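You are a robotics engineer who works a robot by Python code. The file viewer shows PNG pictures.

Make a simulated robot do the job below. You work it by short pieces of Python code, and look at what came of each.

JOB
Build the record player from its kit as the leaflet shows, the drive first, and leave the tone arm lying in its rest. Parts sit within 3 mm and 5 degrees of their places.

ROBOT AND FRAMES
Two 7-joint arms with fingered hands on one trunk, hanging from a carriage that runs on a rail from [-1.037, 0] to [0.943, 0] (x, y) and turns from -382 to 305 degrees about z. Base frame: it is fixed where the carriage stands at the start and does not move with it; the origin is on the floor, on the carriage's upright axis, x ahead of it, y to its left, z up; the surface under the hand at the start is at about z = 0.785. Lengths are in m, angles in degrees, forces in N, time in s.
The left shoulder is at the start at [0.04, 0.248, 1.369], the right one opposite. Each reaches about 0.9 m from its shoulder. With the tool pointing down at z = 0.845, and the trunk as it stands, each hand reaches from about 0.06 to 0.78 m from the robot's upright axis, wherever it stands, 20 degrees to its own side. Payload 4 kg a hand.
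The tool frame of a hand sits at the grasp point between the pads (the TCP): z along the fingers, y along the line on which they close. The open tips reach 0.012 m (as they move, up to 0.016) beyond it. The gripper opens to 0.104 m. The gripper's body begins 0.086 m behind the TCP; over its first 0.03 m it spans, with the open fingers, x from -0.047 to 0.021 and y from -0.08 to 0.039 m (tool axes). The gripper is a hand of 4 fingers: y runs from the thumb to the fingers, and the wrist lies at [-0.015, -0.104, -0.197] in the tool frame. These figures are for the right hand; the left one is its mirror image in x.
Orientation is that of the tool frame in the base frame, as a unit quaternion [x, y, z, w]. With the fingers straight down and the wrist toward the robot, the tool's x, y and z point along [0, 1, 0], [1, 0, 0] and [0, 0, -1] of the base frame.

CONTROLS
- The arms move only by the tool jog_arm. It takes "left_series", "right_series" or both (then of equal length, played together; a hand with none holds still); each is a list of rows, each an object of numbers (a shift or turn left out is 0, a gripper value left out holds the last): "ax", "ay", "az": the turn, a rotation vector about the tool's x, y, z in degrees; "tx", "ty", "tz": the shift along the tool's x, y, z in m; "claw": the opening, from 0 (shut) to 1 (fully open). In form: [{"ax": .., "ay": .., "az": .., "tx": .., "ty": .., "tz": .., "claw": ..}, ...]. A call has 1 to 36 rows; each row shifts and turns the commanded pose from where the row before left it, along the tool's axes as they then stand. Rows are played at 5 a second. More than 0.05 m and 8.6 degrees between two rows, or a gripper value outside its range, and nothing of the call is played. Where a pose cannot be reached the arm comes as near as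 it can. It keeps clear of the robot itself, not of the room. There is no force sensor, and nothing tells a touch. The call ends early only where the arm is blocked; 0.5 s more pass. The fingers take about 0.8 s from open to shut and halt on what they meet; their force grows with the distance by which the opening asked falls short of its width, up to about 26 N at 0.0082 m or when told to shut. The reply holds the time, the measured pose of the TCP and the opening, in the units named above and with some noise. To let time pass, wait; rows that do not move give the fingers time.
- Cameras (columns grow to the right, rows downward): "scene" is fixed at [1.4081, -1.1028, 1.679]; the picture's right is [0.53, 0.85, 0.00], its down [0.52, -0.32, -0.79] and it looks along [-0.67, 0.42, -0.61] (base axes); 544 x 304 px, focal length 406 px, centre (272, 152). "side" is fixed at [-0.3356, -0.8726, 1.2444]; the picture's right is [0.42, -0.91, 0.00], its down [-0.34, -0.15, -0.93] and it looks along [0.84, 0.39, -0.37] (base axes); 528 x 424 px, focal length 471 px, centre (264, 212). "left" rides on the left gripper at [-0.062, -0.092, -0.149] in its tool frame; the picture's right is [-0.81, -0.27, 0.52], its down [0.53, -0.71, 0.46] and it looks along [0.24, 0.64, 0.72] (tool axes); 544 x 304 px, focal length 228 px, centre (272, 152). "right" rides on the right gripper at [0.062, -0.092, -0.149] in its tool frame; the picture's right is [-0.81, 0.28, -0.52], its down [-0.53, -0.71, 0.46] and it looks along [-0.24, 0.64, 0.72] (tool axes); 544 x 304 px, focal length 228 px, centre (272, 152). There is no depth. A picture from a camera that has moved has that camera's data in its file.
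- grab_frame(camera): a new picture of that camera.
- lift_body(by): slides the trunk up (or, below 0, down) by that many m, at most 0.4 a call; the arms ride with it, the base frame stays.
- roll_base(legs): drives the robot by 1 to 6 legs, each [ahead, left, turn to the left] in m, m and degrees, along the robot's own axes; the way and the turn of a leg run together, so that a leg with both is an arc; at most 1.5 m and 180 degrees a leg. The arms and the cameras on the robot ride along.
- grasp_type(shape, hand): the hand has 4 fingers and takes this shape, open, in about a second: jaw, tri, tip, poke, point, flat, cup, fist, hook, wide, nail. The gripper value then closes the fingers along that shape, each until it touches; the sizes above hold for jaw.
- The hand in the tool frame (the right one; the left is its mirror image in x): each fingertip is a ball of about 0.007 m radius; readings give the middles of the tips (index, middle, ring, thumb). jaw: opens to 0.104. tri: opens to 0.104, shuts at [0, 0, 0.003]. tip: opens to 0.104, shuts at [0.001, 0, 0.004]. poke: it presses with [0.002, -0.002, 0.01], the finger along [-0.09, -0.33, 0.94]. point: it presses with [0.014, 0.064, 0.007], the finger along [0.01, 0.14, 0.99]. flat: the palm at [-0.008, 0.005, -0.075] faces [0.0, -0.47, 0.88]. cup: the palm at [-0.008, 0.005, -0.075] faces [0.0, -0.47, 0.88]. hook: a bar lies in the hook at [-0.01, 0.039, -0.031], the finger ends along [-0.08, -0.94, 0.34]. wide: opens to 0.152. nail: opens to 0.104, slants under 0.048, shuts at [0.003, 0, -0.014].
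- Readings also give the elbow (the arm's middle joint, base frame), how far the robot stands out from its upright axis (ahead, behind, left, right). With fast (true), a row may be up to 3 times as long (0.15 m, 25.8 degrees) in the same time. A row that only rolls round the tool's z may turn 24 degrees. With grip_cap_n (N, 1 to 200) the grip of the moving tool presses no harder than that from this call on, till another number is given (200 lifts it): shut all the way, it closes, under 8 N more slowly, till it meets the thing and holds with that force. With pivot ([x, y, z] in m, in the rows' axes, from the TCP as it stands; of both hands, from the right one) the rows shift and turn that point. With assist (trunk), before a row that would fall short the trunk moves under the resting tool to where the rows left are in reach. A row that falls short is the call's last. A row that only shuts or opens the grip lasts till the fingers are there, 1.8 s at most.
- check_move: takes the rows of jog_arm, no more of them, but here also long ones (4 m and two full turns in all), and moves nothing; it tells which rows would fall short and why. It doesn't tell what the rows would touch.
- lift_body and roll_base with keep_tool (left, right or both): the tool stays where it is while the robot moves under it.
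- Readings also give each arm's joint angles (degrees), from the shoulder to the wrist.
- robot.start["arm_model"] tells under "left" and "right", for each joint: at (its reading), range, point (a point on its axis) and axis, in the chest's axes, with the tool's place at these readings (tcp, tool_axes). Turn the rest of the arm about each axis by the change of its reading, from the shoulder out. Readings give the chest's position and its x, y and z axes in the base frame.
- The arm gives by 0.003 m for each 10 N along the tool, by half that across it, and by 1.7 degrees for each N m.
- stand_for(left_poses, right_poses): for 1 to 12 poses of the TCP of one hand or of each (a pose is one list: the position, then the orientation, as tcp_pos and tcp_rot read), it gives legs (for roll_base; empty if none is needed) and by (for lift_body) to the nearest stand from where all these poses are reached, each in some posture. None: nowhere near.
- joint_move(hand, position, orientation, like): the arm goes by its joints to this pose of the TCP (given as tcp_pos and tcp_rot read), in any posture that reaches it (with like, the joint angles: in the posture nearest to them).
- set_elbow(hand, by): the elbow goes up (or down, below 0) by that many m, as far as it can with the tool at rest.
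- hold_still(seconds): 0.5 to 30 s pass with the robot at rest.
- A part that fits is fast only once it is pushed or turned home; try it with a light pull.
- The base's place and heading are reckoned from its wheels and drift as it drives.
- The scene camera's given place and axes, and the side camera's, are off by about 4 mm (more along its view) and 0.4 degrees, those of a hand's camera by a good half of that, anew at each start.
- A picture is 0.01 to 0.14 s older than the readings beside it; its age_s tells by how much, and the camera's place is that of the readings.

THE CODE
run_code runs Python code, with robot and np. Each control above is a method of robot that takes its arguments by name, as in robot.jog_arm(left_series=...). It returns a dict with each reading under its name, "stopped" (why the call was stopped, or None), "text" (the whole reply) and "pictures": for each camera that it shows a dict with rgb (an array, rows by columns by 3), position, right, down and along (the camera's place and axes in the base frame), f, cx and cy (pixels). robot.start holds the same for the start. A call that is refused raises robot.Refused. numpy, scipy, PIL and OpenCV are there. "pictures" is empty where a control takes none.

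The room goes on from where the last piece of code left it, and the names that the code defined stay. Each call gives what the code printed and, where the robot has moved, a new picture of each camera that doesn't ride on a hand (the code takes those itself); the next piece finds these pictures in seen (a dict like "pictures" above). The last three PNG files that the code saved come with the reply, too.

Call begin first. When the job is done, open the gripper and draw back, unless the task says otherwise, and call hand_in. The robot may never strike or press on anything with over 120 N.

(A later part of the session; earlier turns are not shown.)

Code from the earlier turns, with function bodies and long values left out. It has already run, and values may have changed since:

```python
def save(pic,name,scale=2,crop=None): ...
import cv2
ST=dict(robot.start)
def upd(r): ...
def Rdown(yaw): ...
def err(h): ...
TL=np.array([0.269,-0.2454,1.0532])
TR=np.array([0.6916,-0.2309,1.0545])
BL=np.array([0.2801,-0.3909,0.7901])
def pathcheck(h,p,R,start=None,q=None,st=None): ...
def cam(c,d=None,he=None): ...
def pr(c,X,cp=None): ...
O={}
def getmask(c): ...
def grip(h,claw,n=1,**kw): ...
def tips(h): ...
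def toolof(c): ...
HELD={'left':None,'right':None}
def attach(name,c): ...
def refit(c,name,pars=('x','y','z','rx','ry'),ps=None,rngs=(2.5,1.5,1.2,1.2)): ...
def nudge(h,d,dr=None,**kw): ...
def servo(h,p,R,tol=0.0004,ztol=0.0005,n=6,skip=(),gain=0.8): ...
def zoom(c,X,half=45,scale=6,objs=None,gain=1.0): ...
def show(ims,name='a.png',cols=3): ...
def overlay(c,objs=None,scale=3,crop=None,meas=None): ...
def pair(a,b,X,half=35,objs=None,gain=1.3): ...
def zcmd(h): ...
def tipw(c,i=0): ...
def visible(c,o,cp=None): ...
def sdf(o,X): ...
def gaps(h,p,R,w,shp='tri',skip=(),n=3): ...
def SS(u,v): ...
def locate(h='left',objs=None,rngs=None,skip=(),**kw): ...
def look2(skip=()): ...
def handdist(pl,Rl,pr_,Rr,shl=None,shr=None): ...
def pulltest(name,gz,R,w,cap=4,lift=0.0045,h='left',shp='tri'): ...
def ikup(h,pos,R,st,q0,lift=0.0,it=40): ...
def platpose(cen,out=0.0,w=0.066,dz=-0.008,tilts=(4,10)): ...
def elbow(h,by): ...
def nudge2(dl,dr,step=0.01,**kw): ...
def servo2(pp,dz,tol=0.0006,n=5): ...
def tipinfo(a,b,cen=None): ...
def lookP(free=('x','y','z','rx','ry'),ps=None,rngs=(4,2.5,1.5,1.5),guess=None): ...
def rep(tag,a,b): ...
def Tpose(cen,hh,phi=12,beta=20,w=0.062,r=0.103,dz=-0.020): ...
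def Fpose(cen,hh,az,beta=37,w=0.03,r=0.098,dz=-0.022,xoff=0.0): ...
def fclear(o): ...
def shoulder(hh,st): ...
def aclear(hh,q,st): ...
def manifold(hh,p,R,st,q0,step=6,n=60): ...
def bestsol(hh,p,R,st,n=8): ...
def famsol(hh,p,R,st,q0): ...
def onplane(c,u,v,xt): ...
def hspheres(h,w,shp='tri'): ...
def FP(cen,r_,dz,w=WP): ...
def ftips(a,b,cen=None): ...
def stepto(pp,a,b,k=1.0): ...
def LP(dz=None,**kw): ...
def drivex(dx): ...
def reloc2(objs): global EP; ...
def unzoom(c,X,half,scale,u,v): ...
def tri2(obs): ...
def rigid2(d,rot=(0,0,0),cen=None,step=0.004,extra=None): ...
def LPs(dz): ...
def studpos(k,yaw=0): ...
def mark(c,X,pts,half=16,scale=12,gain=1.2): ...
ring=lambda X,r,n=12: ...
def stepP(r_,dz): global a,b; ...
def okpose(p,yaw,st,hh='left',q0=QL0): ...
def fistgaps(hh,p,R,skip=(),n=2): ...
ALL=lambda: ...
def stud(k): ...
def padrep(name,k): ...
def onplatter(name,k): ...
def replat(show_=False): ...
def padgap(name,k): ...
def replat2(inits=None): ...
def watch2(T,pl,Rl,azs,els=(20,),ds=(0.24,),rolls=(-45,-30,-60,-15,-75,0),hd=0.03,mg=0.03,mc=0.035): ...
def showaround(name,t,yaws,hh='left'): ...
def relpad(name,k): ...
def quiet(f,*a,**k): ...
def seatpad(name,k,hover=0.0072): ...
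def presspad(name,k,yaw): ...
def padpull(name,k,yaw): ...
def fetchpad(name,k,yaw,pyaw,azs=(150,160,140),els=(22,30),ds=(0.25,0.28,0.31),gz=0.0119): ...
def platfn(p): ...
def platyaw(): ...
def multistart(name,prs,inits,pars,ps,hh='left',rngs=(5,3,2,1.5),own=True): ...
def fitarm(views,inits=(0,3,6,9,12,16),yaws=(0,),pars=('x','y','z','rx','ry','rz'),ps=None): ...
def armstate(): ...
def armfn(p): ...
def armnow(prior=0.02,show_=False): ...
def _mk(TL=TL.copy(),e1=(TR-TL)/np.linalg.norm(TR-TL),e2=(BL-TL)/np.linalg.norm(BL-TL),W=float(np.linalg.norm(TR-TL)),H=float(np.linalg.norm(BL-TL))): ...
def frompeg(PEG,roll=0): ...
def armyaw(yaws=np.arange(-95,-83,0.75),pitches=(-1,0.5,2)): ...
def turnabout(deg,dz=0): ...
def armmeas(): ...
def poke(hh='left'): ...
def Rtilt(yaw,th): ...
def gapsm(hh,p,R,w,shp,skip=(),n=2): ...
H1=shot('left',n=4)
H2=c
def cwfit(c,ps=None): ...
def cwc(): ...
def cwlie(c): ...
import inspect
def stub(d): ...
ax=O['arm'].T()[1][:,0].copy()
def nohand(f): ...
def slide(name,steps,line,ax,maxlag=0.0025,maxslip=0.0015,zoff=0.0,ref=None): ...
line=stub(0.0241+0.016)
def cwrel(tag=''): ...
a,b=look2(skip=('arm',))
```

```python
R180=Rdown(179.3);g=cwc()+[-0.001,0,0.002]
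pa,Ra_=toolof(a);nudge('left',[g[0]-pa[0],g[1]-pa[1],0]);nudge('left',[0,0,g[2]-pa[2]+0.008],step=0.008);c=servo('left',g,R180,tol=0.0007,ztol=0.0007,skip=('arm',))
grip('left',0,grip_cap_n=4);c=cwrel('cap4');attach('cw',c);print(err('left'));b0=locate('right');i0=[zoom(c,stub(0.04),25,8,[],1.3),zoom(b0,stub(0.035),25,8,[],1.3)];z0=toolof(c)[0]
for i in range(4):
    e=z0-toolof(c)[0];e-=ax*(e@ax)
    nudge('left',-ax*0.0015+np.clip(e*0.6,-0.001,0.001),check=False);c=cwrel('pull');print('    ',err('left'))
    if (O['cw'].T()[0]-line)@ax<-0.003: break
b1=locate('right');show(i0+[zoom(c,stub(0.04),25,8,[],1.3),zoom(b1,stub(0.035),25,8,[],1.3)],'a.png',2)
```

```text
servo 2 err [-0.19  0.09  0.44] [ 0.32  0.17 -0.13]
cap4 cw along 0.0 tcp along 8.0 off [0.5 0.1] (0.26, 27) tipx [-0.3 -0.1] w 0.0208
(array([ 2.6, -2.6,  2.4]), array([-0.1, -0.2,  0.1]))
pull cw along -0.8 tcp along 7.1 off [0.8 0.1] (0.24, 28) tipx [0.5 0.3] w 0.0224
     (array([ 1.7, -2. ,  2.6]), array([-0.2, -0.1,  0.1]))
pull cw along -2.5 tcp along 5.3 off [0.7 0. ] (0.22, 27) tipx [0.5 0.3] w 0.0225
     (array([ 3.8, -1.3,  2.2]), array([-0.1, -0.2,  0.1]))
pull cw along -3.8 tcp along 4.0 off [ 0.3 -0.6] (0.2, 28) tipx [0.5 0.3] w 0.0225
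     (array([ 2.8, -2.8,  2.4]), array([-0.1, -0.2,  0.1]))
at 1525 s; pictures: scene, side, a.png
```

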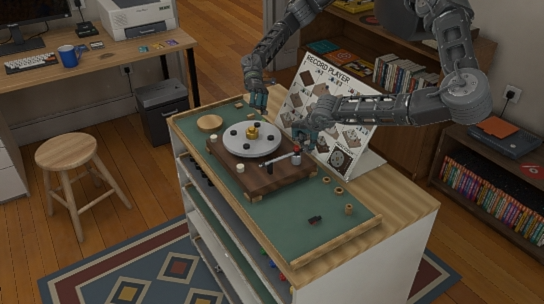

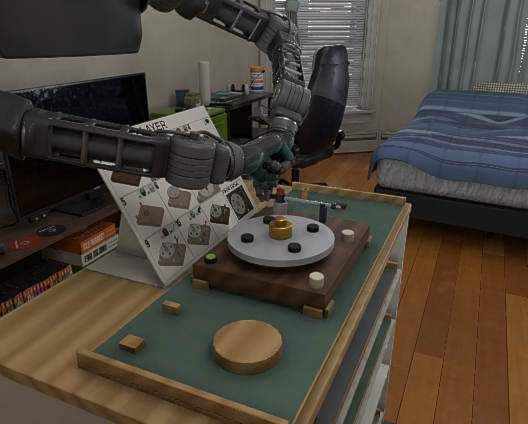

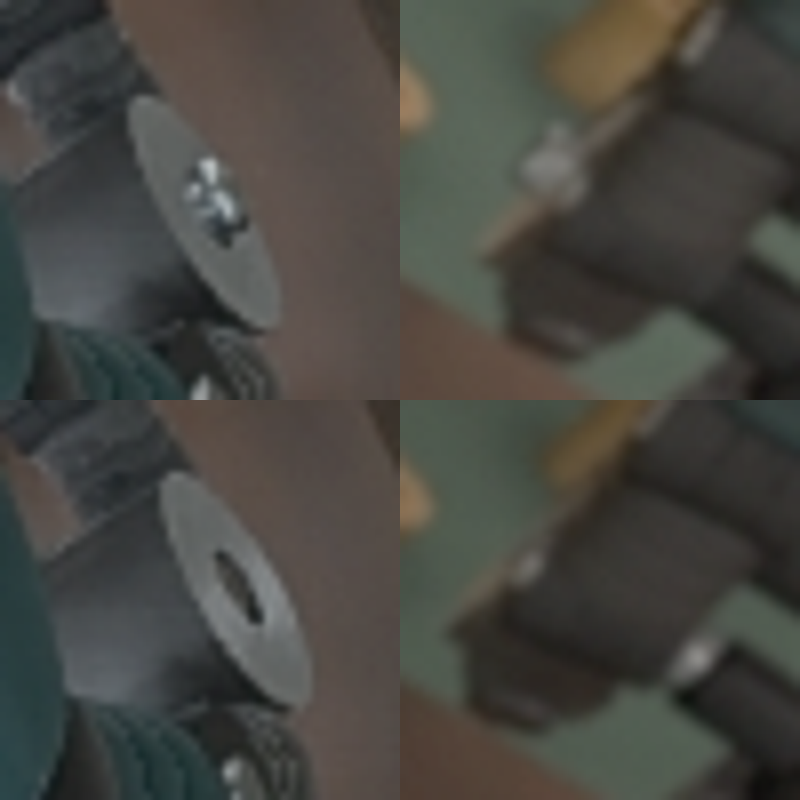

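```python
for i in range(3):
    e=z0-toolof(c)[0];e-=ax*(e@ax)
    nudge('left',ax*0.0017+np.clip(e*0.6,-0.001,0.001),check=False);c=cwrel('back')
grip('left',0.036/0.104,grip_cap_n=200);HELD['left']=None;c=cwrel('open')
nudge('left',[0,0,0.035],step=0.008,check=False)
print(TL,TR,BL)
def allpics():
    out=[]
    def walk(n,v,d):
        if isinstance(v,dict):
            if 'rgb' in v and 'h' in v: out.append((n,v))
            elif d<2:
                for k,x in v.items(): walk('%s[%r]'%(n,k),x,d+1)
        elif isinstance(v,(list,tuple)) and d<3:
            for i,x in enumerate(v): walk('%s[%d]'%(n,i),x,d+1)
    for n,v in list(globals().items()):
        if not n.startswith('__'): walk(n,v,0)
    return out
AP=allpics();print(len(AP),sorted(set(n.split('[')[0] for n,v in AP)))
```

```text
back cw along -2.7 tcp along 5.1 off [0.4 0.3] (0.29, 28) tipx [0.5 0.3] w 0.0225
back cw along -1.2 tcp along 6.6 off [ 0.5 -0.9] (0.25, 29) tipx [0.5 0.3] w 0.0225
back cw along 0.7 tcp along 8.5 off [ 0.3 -1.1] (0.34, 27) tipx [0.5 0.3] w 0.0225
open cw along 0.6 tcp along 8.7 off [ 0.2 -0.8] (0.2, 34) tipx [0.2 0.5] w 0.0353
[ 0.269  -0.2454  1.0532] [ 0.6916 -0.2309  1.0545] [ 0.2801 -0.3909  0.7901]
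1768 ['H1', 'H2', 'SV', 'V0', 'VA', 'VL', 'VR', 'a', 'a0', 'a1', 'a2', 'a3', 'b', 'b0', 'b1', 'b2', 'b3', 'c', 'c2', 'c3', 'c4', 'c5', 'cb', 'cl', 'cr', 'prs', 'pts', 'recent', 'ref', 's', 's1', 'sc', 'sv', 'v1', 'v2', 'v3', 'vs', 'w1', 'w2', 'w3']
at 1529 s; pictures: scene, side
```

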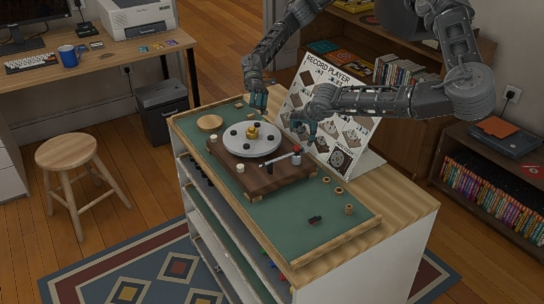

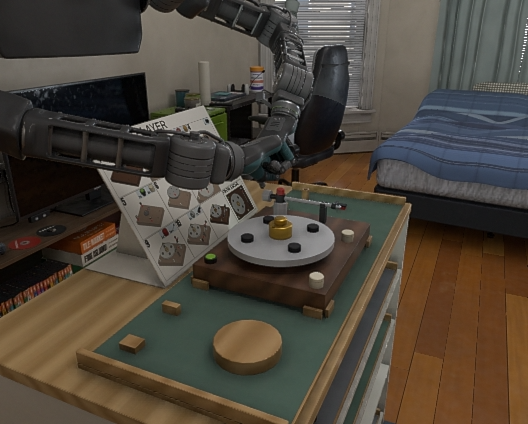

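```python
aP,bP=a,b
a,b=look2(skip=('arm',))
X=stub(0.035)
show([zoom(aP,X,24,9,[],1.3),zoom(bP,X,24,9,[],1.3),zoom(a,X,24,9,[],1.3),zoom(b,X,24,9,[],1.3)],'a.png',2)
def leafpt(u,v): return TL+(TR-TL)*u+(BL-TL)*v
def rect(c,u0,u1,v0,v1,W=600):
    H=int(W*(v1-v0)*np.linalg.norm(BL-TL)/((u1-u0)*np.linalg.norm(TR-TL)))
    U,V=np.meshgrid(np.linspace(u0,u1,W),np.linspace(v0,v1,H));P=TL+U[...,None]*(TR-TL)+V[...,None]*(BL-TL)
    uv=pr(c,P.reshape(-1,3)).reshape(H,W,2).astype(np.float32)-0.5
    return cv2.remap(np.asarray(c['rgb']),uv[...,0],uv[...,1],cv2.INTER_CUBIC)
def leafres(c,u,v):
    try:
        p,R=cam(c);P=np.array([leafpt(u,v),leafpt(u+0.02,v),leafpt(u,v+0.03)])
        if ((P-p)@R[:,2]).min()<0.05: return 0
        uv=pr(c,P)
    except Exception as e: return 0
    H,W=c['rgb'].shape[:2]
    if uv[0,0]<30 or uv[0,1]<30 or uv[0,0]>W-30 or uv[0,1]>H-30: return 0
    return np.linalg.svd(np.array([uv[1]-uv[0],uv[2]-uv[0]]))[1][-1]*(1 if c['h']=='left' else 0.6)
res=sorted([(leafres(v,0.375,0.85),n,v) for n,v in AP],key=lambda x:-x[0]);print([(round(r,1),n) for r,n,v in res[:12]])
show([rect(v,0.22,0.54,0.66,1.0,480) for r,n,v in res[:6]],'b.png',3)
```

```text
[(np.float64(11.8), 'SV[117]'), (np.float64(11.8), 'SV[116]'), (np.float64(11.6), 'SV[115]'), (np.float64(11.6), 'SV[21]'), (np.float64(11.6), 'SV[114]'), (np.float64(11.5), 'SV[103]'), (np.float64(11.5), 'cb'), (np.float64(11.5), 'SV[102]'), (np.float64(11.5), 'SV[111]'), (np.float64(11.4), 'SV[113]'), (np.float64(11.4), 'SV[188]'), (np.float64(11.4), 'SV[101]')]
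at 1529 s; pictures: a.png, b.png
```

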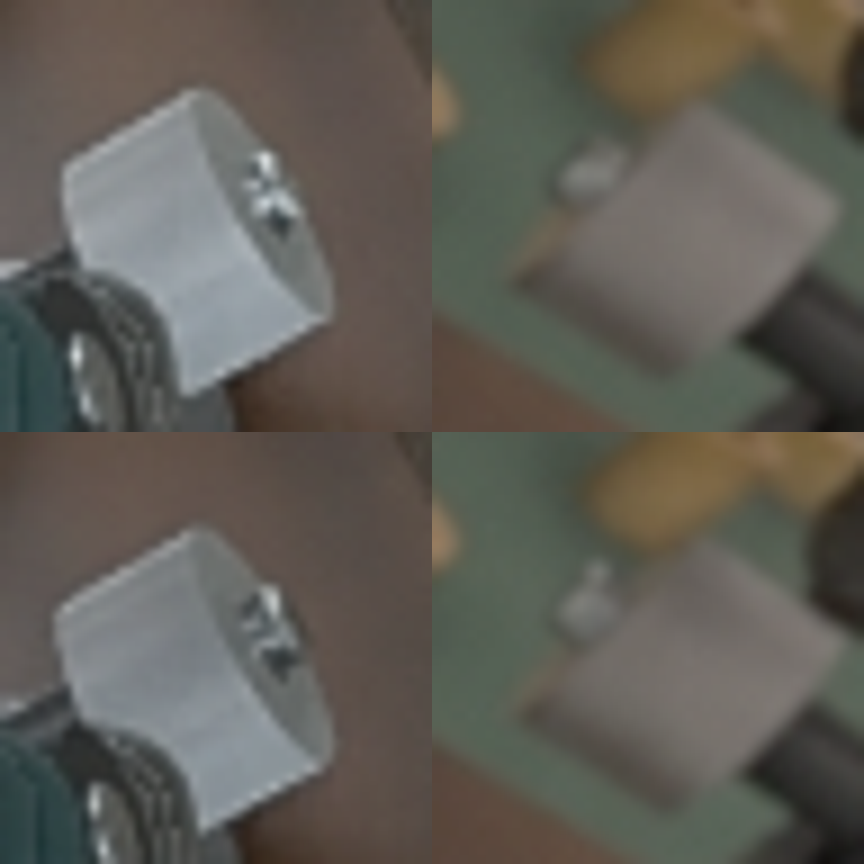

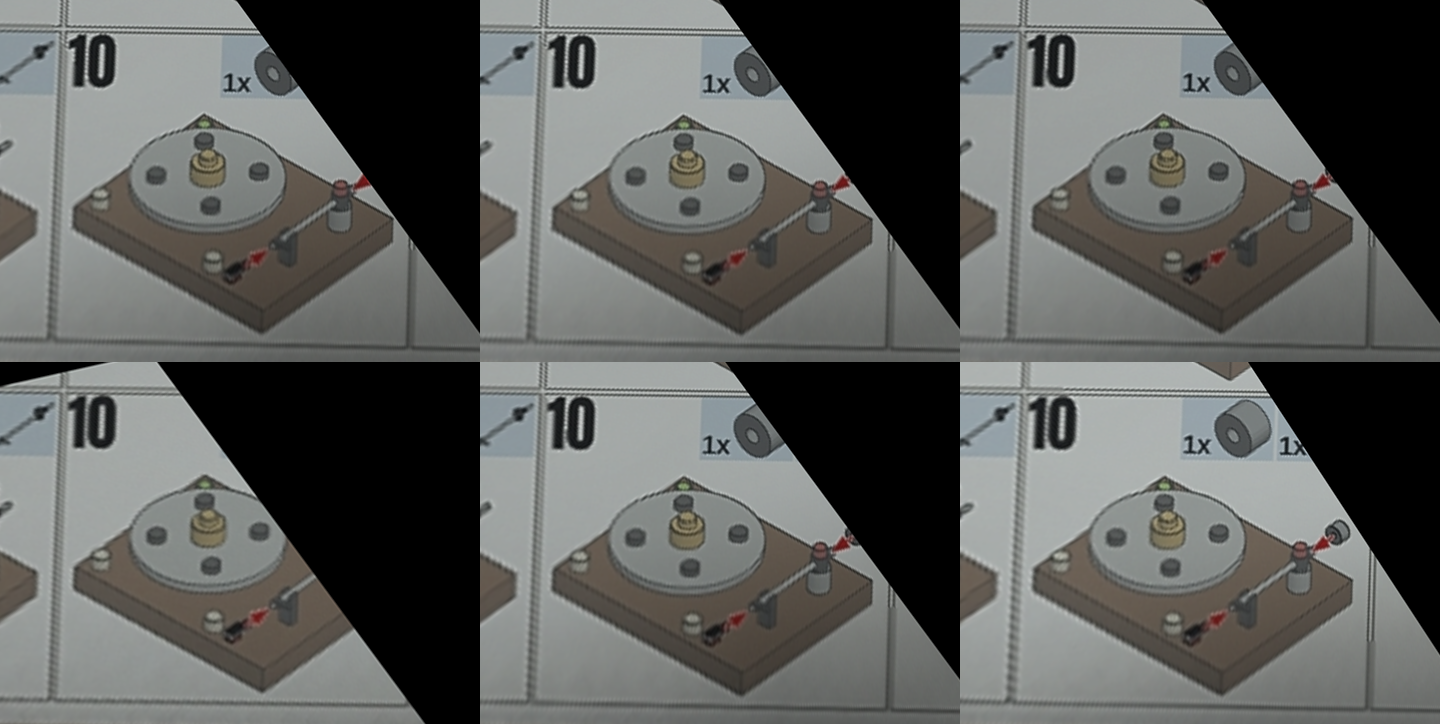

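```python
def best(u,v,n=4,du=0.03):
    r=sorted([(min(leafres(c,u-du,v),leafres(c,u+du,v),leafres(c,u,v-0.08),leafres(c,u,v+0.06)),nm,c) for nm,c in AP],key=lambda x:-x[0]);print([(round(x[0],1),x[1]) for x in r[:n]]);return [x[2] for x in r[:n]]
show([rect(v,0.74,1.0,0.68,1.0,640) for v in best(0.93,0.85,4)],'a.png',2)
show([rect(v,0.48,0.76,0.68,1.0,640) for v in best(0.66,0.85,2)]+[rect(v,0.36,0.52,0.68,0.88,640)[:533] if False else rect(v,0.30,0.58,0.68,1.0,640) for v in best(0.45,0.78,2)],'b.png',2)
```

```text
[(np.float64(7.8), 'SV[31]'), (np.float64(7.5), 'SV[29]'), (np.float64(7.5), 'SV[32]'), (np.float64(7.5), 'c3')]
[(np.float64(9.1), 'SV[1200]'), (np.float64(9.0), 'SV[1202]')]
[(np.float64(9.6), 'SV[48]'), (np.float64(9.2), 'SV[62]')]
at 1529 s; pictures: a.png, b.png
```

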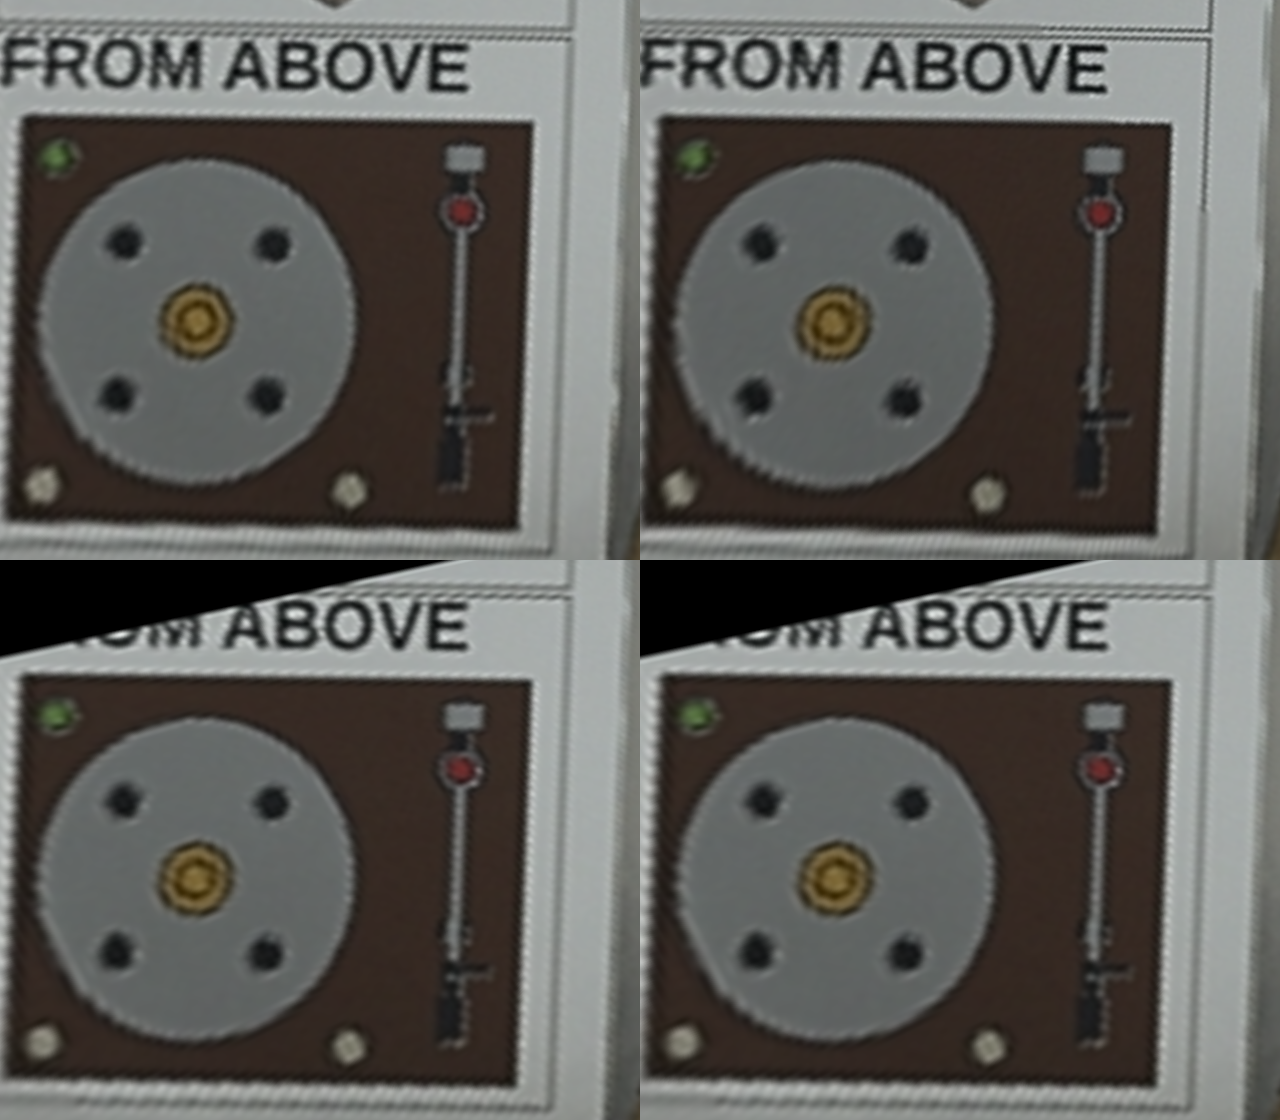

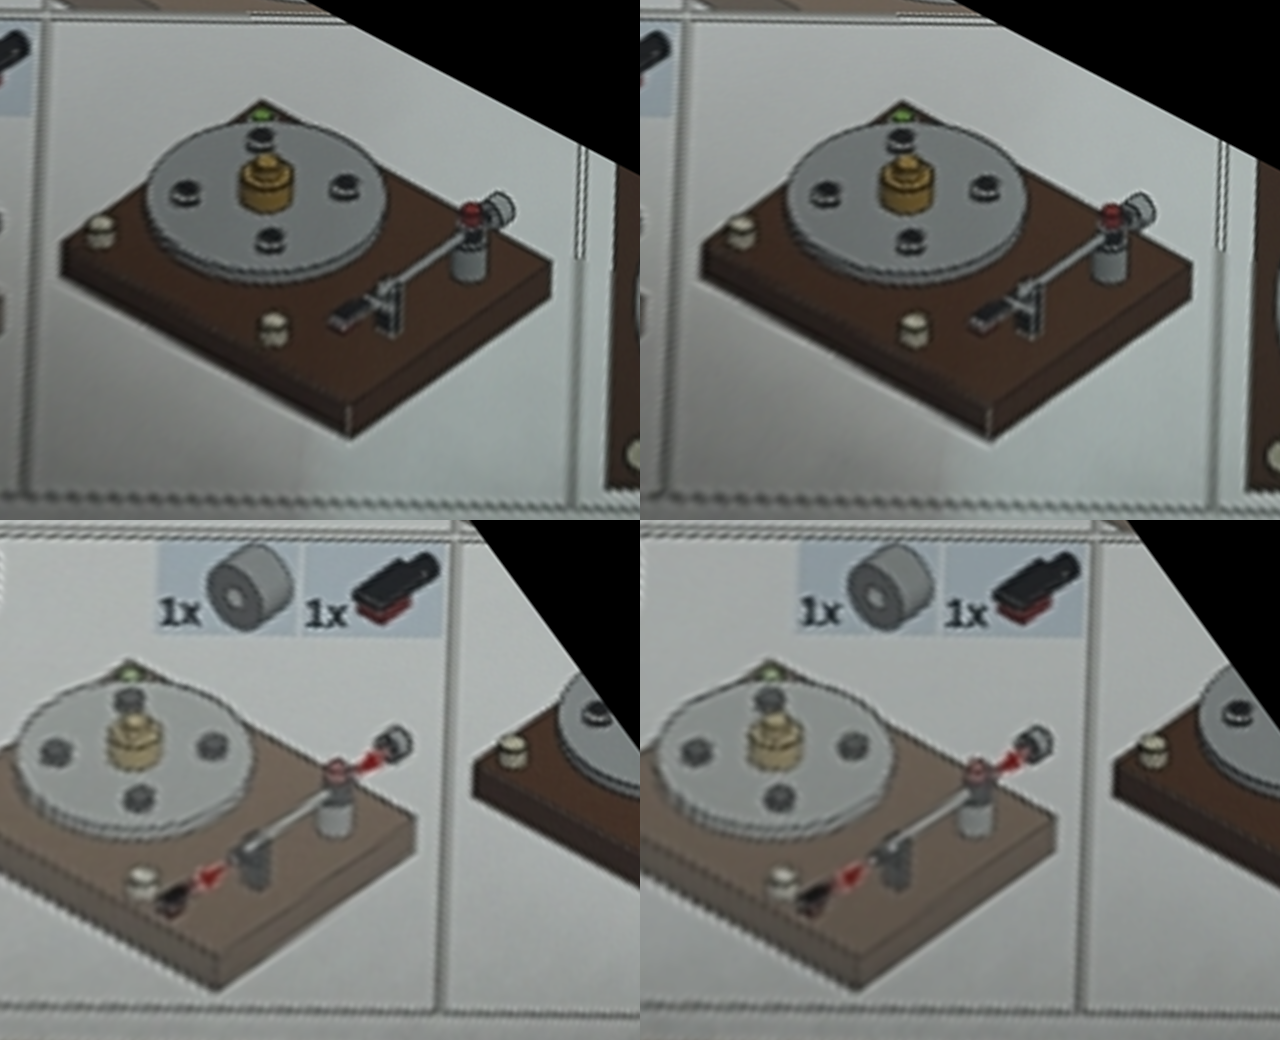

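```python
r=refit([a,b],'cw',('x','y','z','rx','ry'),dict(x=.001,y=.001,z=.001,rx=.03,ry=.03),(3,2,1.3,1.2));print(r,np.round((O['cw'].T()[0]-line)*1000,1))
r=refit([aP,bP],'cw',('x','y','z','rx','ry'),dict(x=.001,y=.001,z=.001,rx=.03,ry=.03),(3,2,1.3,1.2));print('after hard push',r,np.round((O['cw'].T()[0]-line)*1000,1))
r=refit([a,b],'cw',('x','y','z','rx','ry'),dict(x=.001,y=.001,z=.001,rx=.03,ry=.03),(3,2,1.3,1.2))
grip('left',0.0095/0.104);print(ST['left_width'],tips('left'))
g=line-ax*0.016+[-0.0005,0,0.003]
print(gaps('left',g,R180,0.0095,'tip'),pathcheck('left',g,R180)[:3])
pa,Ra_=toolof(a);nudge('left',[g[0]-pa[0],g[1]-pa[1],0]);nudge('left',[0,0,g[2]-pa[2]+0.008],step=0.008);c=servo('left',g,R180,tol=0.0006,ztol=0.0006,skip=('arm',))
a,b=look2(skip=('arm',));show(pair(a,b,stub(0.045),30,[]),'a.png',2)
```

```text
(0.34, 60) [ 0.6 -0.6 -0.6]
after hard push (0.32, 62) [ 0.4  0.1 -0.7]
0.0101 [[-0.0021  0.0058  0.002 ]
 [ 0.0087 -0.0042 -0.0499]
 [ 0.025  -0.0068 -0.058 ]
 [-0.0007 -0.0066  0.0012]]
[('arm', 7.8), ('cw', 8.5), ('cap', 21.3)] (0.085, 0.874, 26.5)
servo 1 err [-0.03  0.41  0.48] [-0.1  -0.05  0.22]
at 1533 s; pictures: scene, side, a.png
```

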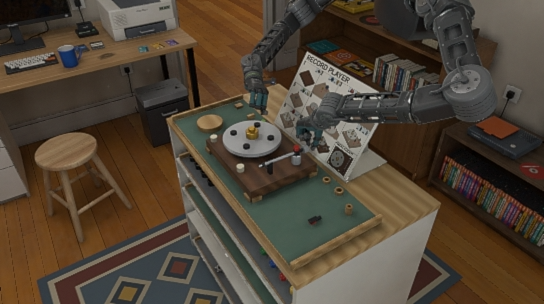

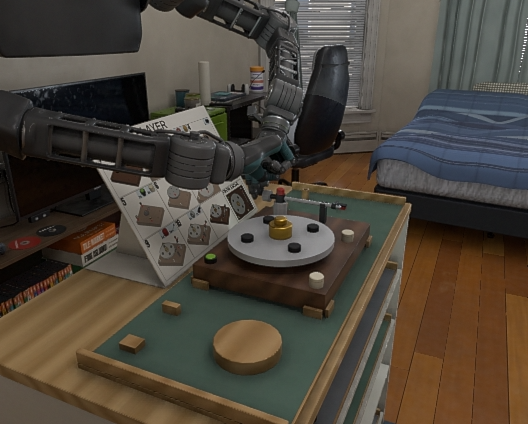

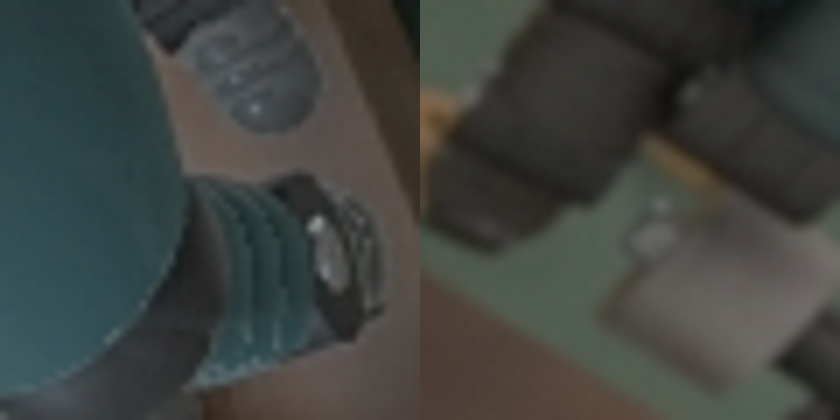

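```python
print(ST['left_width'],tips('left'))
upd(robot.hold_still(seconds=0.5));print(ST['left_width'],tips('left'))
c=locate('left',skip=('arm',));print([np.round((tipw(c,i)-line)*1000,1) for i in(0,3)])
```

```text
0.0105 [[-0.0012  0.012   0.0044]
 [ 0.0092 -0.0038 -0.0466]
 [ 0.0255 -0.0073 -0.0562]
 [-0.0002 -0.0127  0.0031]]
0.0105 [[-0.0012  0.012   0.0044]
 [ 0.0092 -0.0038 -0.0466]
 [ 0.0255 -0.0073 -0.0562]
 [-0.0002 -0.0127  0.0031]]
[array([-12.1,  16.8,  -2.1]), array([12.6, 15.4, -0.8])]
at 1533 s; pictures: scene, side
```

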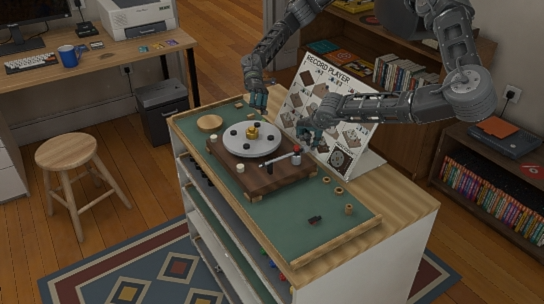

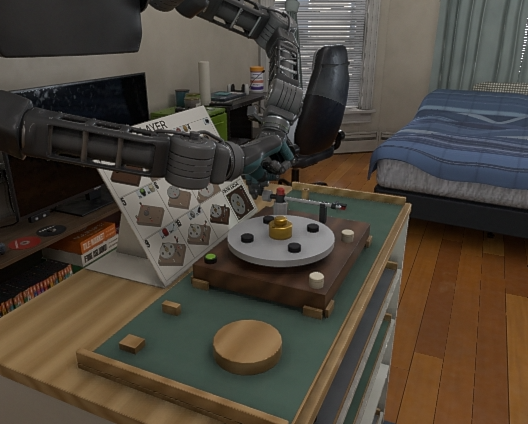

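```python
grip('left',0.0068/0.104);upd(robot.hold_still(seconds=0.5));print(ST['left_width'],tips('left')[[0,3]])
c=locate('left',skip=('arm',));z0=toolof(c)[0].copy();tot=0;e0=err('left')[0]
for s in [0.003,0.003]+[0.0015]*9:
    e=z0-toolof(c)[0];e-=ax*(e@ax)
    nudge('left',ax*s+np.clip(e*0.6,-0.001,0.001),check=False);tot+=s;c=locate('left',skip=('arm',));mv=(toolof(c)[0]-z0)@ax;lag=tot-mv
    print('cmd %.1f moved %.1f lag %.1f'%(tot*1000,mv*1000,lag*1000),[np.round((tipw(c,i)-line)*1000,1).tolist() for i in(0,3)],'tipx',np.round(tips('left')[[0,3],0]*1000,1),err('left')[0]-e0)
    if lag>0.0045 or tips('left')[[0,3],0].min()<-0.007: break
a,b=look2(skip=('arm',));show(pair(a,b,stub(0.04),30,[]),'a.png',2)
```

```text
0.0036 [[-0.0003  0.01    0.0039]
 [-0.0002 -0.0105  0.003 ]]
cmd 3.0 moved 2.2 lag 0.8 [[-10.3, 13.6, -1.3], [10.2, 13.2, -0.4]] tipx [-0.3 -0.2] [ 0.2 -0.2  0.6]
cmd 6.0 moved 5.9 lag 0.1 [[-9.4, 10.0, -0.6], [11.1, 9.5, 0.3]] tipx [-0.3 -0.2] [ 0.6 -0.1  1.4]
cmd 7.5 moved 7.5 lag 0.0 [[-9.9, 8.4, -2.0], [10.6, 7.9, -1.1]] tipx [-0.3 -0.2] [ 0.5 -0.6  1.5]
cmd 9.0 moved 8.9 lag 0.1 [[-9.6, 7.0, -2.2], [10.9, 6.5, -1.3]] tipx [-0.3 -0.2] [0.9 0.1 0.5]
cmd 10.5 moved 9.3 lag 1.2 [[-10.0, 6.5, -1.4], [10.5, 6.1, -0.5]] tipx [-0.3 -0.2] [1.  0.8 0.5]
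cmd 12.0 moved 9.9 lag 2.1 [[-10.7, 6.0, -1.7], [11.5, 5.0, -0.9]] tipx [-0.3  0.4] [0.6 1.9 0.3]
cmd 13.5 moved 10.5 lag 3.0 [[-10.4, 5.3, -2.1], [11.0, 5.4, -0.9]] tipx [-0.3 -0.7] [0.7 2.4 0.1]
cmd 15.0 moved 11.6 lag 3.4 [[-10.5, 4.3, -1.2], [10.3, 4.0, -1.9]] tipx [-0.3 -0.3] [0.  3.7 0.6]
cmd 16.5 moved 11.6 lag 4.9 [[-10.5, 5.0, -0.2], [10.4, 5.4, -0.2]] tipx [-1.1 -1.8] [ 0.5  4.9 -0.4]
at 1539 s; pictures: scene, side, a.png
```

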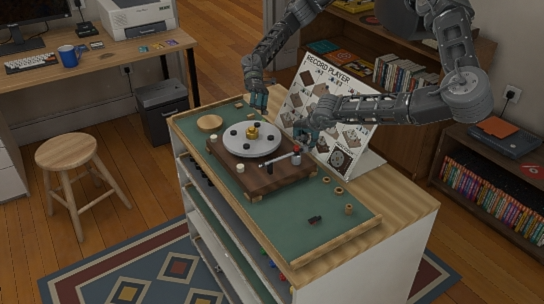

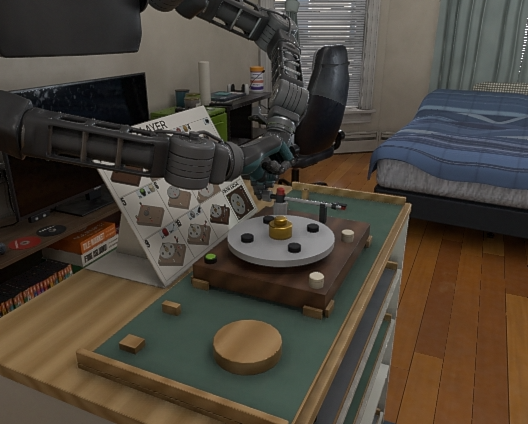

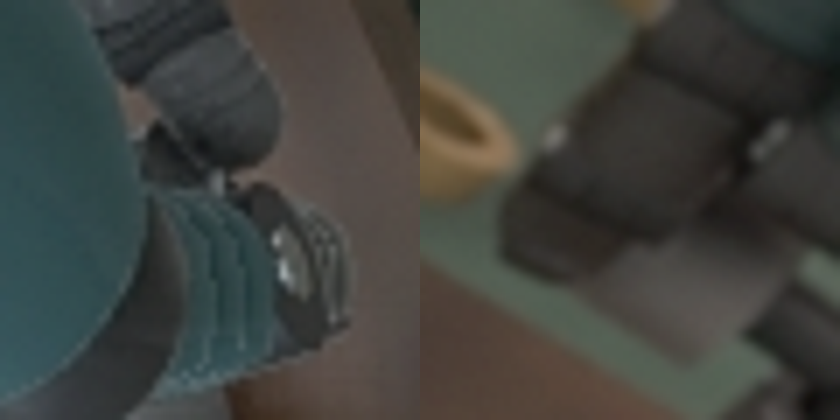

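```python
for s in [0.0015,0.001]:
    e=z0-toolof(c)[0];e-=ax*(e@ax)
    nudge('left',ax*s+np.clip(e*0.6,-0.001,0.001),check=False);tot+=s;c=locate('left',skip=('arm',));mv=(toolof(c)[0]-z0)@ax;lag=tot-mv
    print('cmd %.1f moved %.1f lag %.1f'%(tot*1000,mv*1000,lag*1000),[np.round((tipw(c,i)-line)*1000,1).tolist() for i in(0,3)],'tipx',np.round(tips('left')[[0,3],0]*1000,1),err('left'))
    if tips('left')[[0,3],0].min()<-0.007: break
upd(robot.hold_still(seconds=1.0))
nudge('left',-ax*(tot-0.002),step=0.004,check=False);nudge('left',[0,0,0.035],step=0.008,check=False)
grip('left',0.036/0.104);nudge('left',ax*0.022)
a,b=look2(skip=('arm',));r=refit([a,b],'cw',('x','y','z','rx','ry'),dict(x=.001,y=.001,z=.001,rx=.03,ry=.03),(3,2,1.3,1.2));print(r,np.round((O['cw'].T()[0]-line)*1000,1),np.round(np.degrees(np.cross(ax,O['cw'].T()[1][:,2])),1))
show([zoom(a,X,24,9,[],1.3),zoom(b,X,24,9,[],1.3)],'a.png',2)
```

```text
cmd 18.0 moved 13.5 lag 4.5 [[-7.3, 4.0, -1.0], [8.1, 5.3, -0.3]] tipx [-2.  -3.6] (array([1.7, 2.8, 1.7]), array([ 0.2, -0.1, -0.2]))
cmd 19.0 moved 13.4 lag 5.6 [[-10.2, 3.5, -0.9], [8.4, 4.4, -1.2]] tipx [-1.3 -2.5] (array([1.4, 3.7, 1.5]), array([ 0.2, -0.1, -0.2]))
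(0.31, 59) [-0.6 -0.8 -0.7] [-0.   0.  -0.1]
at 1550 s; pictures: scene, side, a.png
```

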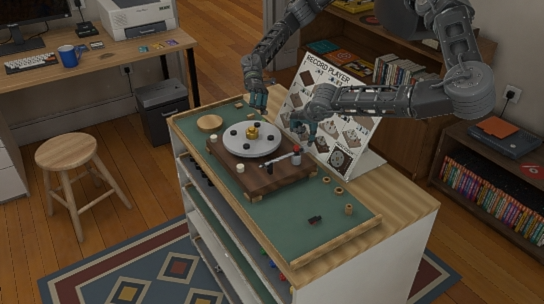

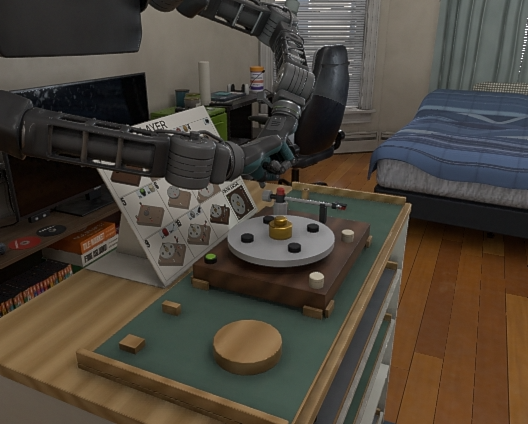

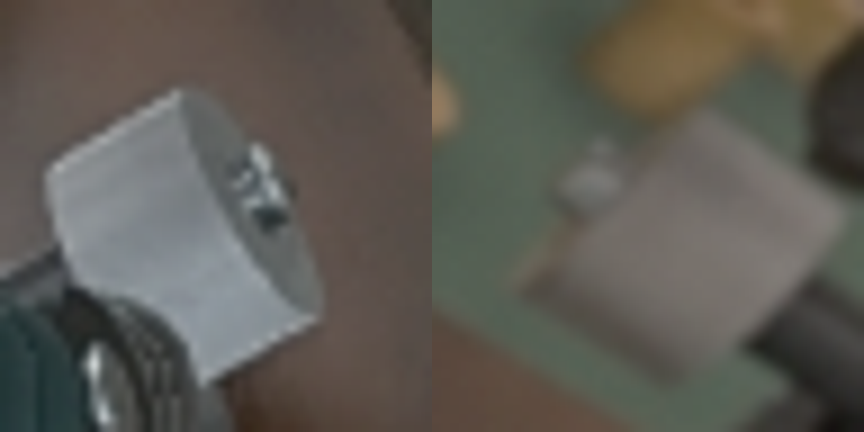

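```python
def cwpull(cap=4):
    global c
    g=cwc()+[-0.001,0,0.002];c=locate('left',skip=('arm',))
    pa,Ra_=toolof(c);nudge('left',[g[0]-pa[0],g[1]-pa[1],0]);nudge('left',[0,0,g[2]-pa[2]+0.008],step=0.008);c=servo('left',g,R180,tol=0.0007,ztol=0.0007,skip=('arm',))
    grip('left',0,grip_cap_n=cap);c=cwrel('cap4');attach('cw',c);e0=err('left')[0];b0=locate('right');i0=[zoom(c,stub(0.04),25,8,[],1.3),zoom(b0,stub(0.035),25,8,[],1.3)];z0=toolof(c)[0];a0=(O['cw'].T()[0]-line)@ax
    for i in range(4):
        e=z0-toolof(c)[0];e-=ax*(e@ax)
        nudge('left',-ax*0.0015+np.clip(e*0.6,-0.001,0.001),check=False);c=cwrel('pull');print('    ',err('left')[0]-e0)
        if (O['cw'].T()[0]-line)@ax<a0-0.003: break
    b1=locate('right');show(i0+[zoom(c,stub(0.04),25,8,[],1.3),zoom(b1,stub(0.035),25,8,[],1.3)],'a.png',2);return z0
z0=cwpull()
```

```text
servo 3 err [ 0.49 -0.13  0.46] [-0.24  0.16  0.22]
cap4 cw along 1.0 tcp along 8.4 off [-1.1 -0.6] (0.2, 26) tipx [-0.2  0. ] w 0.0177
pull cw along -0.1 tcp along 7.0 off [-1.  -0.3] (0.33, 28) tipx [-0.2  0. ] w 0.017
     [-0.7 -1.5 -0.5]
pull cw along -1.3 tcp along 5.7 off [-1.  -0.8] (0.35, 29) tipx [0.  0.9] w 0.017
     [-1.4 -2.3 -0.2]
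pull cw along -3.8 tcp along 3.1 off [-0.5 -1. ] (0.31, 28) tipx [ 0.  -0.1] w 0.0171
     [-0.7 -0.5 -0.7]
at 1557 s; pictures: scene, side, a.png
```

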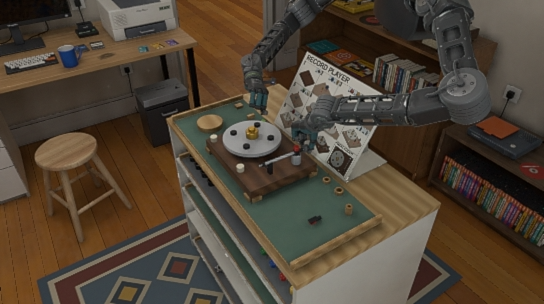

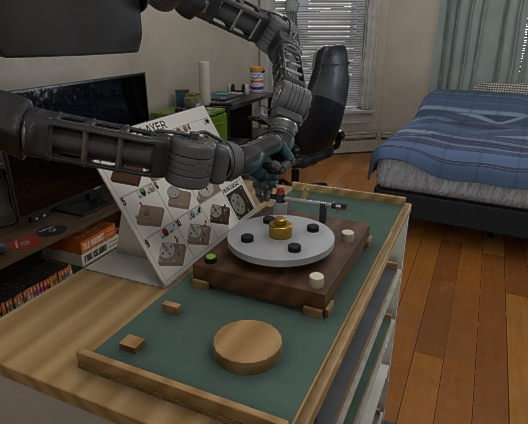

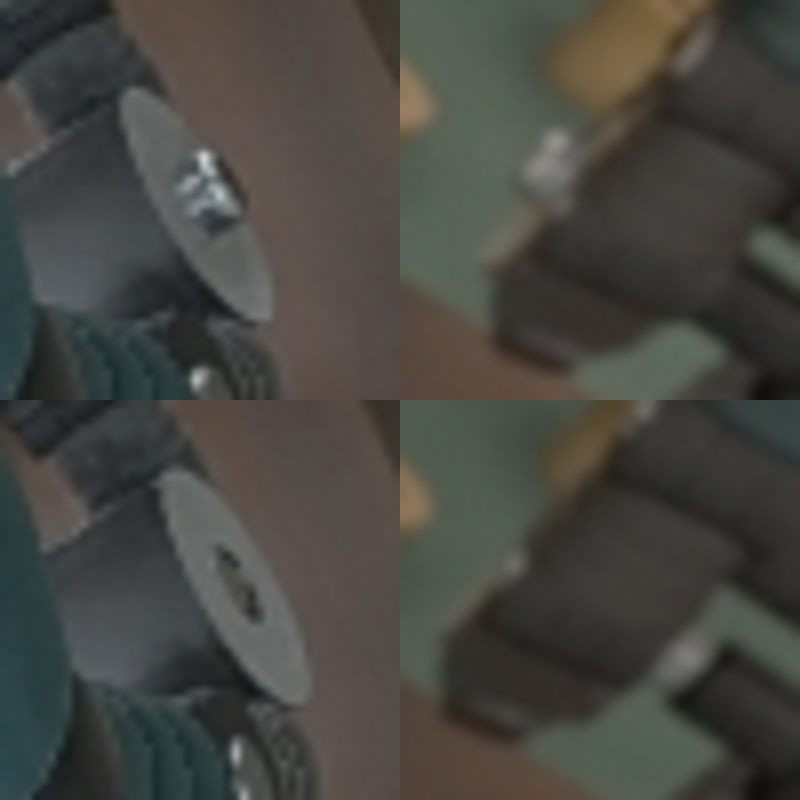

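```python
def cwback():
    global c
    for i in range(5):
        e=line+[0,0,-0.0003]-O['cw'].T()[0];al=e@ax;e-=ax*al
        if al<-0.0005: break
        nudge('left',ax*min(0.0018,al+0.0012)+np.clip(e*0.6,-0.001,0.001),check=False);c=cwrel('back')
    grip('left',0.036/0.104,grip_cap_n=200);HELD['left']=None;c=cwrel('open')
    nudge('left',[0,0,0.04],step=0.008,check=False)
cwback()
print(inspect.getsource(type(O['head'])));print(O['head'].p, O['head'].T())
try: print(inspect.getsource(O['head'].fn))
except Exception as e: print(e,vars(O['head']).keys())
```

```text
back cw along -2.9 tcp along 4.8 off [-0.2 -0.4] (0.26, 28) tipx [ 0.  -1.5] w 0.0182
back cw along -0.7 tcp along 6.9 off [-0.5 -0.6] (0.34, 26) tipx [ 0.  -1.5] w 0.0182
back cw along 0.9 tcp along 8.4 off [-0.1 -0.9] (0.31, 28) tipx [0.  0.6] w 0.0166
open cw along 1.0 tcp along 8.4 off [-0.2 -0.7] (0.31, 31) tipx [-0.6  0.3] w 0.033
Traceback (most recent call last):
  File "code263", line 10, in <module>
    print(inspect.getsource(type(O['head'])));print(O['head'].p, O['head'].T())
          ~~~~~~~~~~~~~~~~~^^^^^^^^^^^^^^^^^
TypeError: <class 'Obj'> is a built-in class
at 1562 s; pictures: scene, side
```

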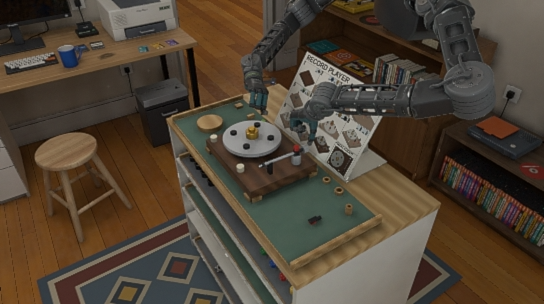

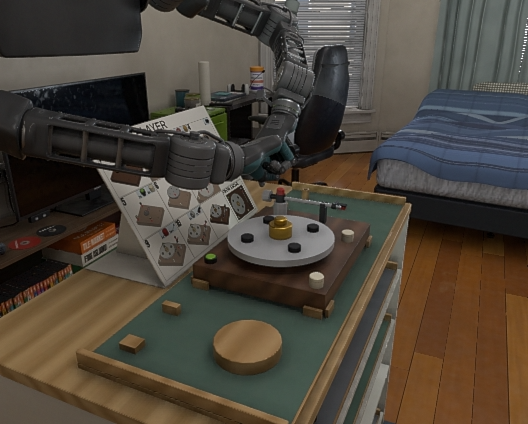

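```python
o=O['head'];print(vars(o).keys(),o.p,o.T())
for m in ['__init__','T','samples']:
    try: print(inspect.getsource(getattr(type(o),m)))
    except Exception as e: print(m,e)
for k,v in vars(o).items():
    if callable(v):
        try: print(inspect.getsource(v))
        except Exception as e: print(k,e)
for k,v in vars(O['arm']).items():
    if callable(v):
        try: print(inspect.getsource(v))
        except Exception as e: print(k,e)
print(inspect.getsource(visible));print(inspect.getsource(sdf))
Xh=o.T()[0]+o.T()[1]@np.array([0.02,0,0])
for H in(H1,H2): print(type(H))
```

```text
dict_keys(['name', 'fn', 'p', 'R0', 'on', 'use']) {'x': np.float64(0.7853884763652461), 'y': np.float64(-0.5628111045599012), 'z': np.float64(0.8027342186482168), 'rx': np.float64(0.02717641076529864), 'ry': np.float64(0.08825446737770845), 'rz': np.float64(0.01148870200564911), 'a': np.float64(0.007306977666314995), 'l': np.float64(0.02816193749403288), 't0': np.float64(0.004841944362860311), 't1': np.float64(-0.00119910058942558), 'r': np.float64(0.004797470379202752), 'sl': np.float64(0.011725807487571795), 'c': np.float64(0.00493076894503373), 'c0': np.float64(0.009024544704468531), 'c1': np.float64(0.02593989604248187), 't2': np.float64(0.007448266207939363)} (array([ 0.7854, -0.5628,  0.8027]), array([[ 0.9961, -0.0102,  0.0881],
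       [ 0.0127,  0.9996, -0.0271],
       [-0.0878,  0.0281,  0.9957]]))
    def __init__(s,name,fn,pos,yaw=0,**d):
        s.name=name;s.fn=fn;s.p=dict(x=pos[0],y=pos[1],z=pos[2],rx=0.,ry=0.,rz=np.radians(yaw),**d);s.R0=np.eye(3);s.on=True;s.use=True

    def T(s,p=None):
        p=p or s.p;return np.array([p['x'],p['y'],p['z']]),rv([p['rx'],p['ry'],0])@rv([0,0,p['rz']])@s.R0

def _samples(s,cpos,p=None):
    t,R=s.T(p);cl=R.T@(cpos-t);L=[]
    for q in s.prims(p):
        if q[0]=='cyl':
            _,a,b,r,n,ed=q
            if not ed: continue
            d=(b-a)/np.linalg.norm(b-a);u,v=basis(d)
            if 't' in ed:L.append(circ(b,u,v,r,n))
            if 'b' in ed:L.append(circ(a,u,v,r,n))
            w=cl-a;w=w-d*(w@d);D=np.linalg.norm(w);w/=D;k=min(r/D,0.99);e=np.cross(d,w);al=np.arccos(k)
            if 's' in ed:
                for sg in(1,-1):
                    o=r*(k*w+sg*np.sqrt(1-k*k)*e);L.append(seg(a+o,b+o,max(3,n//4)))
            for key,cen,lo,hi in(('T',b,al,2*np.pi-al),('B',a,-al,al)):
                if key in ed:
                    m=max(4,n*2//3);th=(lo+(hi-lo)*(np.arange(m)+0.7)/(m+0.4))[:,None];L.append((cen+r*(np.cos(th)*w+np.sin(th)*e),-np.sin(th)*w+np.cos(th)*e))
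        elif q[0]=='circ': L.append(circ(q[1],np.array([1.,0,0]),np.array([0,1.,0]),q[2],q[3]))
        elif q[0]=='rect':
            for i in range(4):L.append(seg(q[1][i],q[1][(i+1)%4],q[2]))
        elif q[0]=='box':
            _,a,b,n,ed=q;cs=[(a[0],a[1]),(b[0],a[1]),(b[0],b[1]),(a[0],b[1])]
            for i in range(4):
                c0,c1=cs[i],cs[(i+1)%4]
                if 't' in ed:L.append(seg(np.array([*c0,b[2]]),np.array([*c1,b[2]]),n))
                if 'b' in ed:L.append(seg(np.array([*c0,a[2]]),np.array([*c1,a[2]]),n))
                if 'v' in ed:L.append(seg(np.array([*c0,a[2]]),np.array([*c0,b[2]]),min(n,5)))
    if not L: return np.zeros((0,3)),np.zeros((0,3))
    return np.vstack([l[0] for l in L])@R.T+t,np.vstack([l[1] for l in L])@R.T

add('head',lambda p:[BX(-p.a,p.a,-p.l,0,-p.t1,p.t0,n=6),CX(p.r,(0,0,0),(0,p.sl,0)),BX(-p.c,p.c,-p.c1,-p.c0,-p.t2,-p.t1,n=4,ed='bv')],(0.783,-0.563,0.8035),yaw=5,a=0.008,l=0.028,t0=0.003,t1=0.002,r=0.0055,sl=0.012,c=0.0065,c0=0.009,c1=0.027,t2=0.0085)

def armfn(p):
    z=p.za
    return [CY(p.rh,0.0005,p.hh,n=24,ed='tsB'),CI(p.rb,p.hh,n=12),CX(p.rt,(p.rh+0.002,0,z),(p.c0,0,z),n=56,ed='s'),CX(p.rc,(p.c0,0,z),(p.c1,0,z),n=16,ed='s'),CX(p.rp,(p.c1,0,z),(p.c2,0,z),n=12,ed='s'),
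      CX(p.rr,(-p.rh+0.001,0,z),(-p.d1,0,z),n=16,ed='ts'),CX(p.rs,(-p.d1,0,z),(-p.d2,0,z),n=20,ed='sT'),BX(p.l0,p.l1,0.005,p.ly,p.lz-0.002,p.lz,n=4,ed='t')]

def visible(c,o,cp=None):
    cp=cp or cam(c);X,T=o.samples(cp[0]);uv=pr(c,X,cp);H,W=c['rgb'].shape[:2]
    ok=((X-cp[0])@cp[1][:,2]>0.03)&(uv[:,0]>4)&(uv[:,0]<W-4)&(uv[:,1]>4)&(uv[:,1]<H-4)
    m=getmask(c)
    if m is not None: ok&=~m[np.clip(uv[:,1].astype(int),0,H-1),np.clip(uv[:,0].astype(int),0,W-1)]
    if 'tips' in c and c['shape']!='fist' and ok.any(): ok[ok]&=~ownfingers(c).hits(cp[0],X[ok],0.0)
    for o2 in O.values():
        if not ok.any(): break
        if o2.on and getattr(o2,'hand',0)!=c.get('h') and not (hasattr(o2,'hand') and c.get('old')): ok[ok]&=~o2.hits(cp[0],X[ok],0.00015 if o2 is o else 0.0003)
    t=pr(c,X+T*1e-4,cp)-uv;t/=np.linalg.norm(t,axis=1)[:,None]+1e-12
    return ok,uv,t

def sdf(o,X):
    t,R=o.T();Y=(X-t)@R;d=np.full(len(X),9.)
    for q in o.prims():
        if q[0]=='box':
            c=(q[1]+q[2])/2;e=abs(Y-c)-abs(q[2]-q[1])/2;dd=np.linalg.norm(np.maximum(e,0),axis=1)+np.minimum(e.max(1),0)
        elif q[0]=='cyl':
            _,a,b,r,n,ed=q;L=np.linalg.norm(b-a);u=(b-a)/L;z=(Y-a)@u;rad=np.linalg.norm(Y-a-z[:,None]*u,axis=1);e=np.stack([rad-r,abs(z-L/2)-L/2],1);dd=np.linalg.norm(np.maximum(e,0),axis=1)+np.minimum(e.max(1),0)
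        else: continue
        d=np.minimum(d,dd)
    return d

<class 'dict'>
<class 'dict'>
at 1562 s; pictures: none, as the robot has not moved
```

```python
Xh=np.array([0.7855,-0.571,0.802])
cand=[]
for n,v in AP:
    if v.get('h') not in('left','right'): continue
    try: p,R=cam(v)
    except: continue
    d=Xh-p;z=d@R[:,2]
    if z<0.05: continue
    u=pr(v,Xh)
    if not(30<u[0]<514 and 30<u[1]<274): continue
    m=getmask(v)
    if m is not None and m[int(u[1])-12:int(u[1])+12,int(u[0])-12:int(u[0])+12].any(): continue
    cand.append((z*(1 if v['h']=='left' else 1.6),np.degrees(np.arctan2(-d[1],-d[0])),np.degrees(np.arcsin(-d[2]/np.linalg.norm(d))),n,v))
cand.sort(key=lambda x:x[0]);sel=[]
for x in cand:
    if all(abs((x[1]-y[1]+180)%360-180)*np.cos(np.radians(x[2]))+abs(x[2]-y[2])>18 for y in sel): sel.append(x)
    if len(sel)==12: break
print([(round(x[0],2),int(x[1]),int(x[2]),x[3]) for x in sel])
show([zoom(x[4],Xh,45,4,['head'],1.6) for x in sel],'a.png',4)
show([zoom(H,Xh,45,6,[],1.8) for H in(H1,H2)],'b.png',2)
```

```text
[(np.float64(0.12), 150, 38, 'SV[1416]'), (np.float64(0.15), 63, 69, 'SV[202]'), (np.float64(0.22), -54, 59, 'SV[4]'), (np.float64(0.26), -3, 37, 'SV[3]'), (np.float64(0.26), -84, 65, 'SV[5]'), (np.float64(0.27), 63, 44, 'SV[289]'), (np.float64(0.28), 9, 74, 'SV[0]'), (np.float64(0.3), 94, 62, 'SV[285]'), (np.float64(0.58), 171, 16, 'SV[824]'), (np.float64(0.8), 160, 26, 'SV[550]')]
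at 1562 s; pictures: a.png, b.png
```

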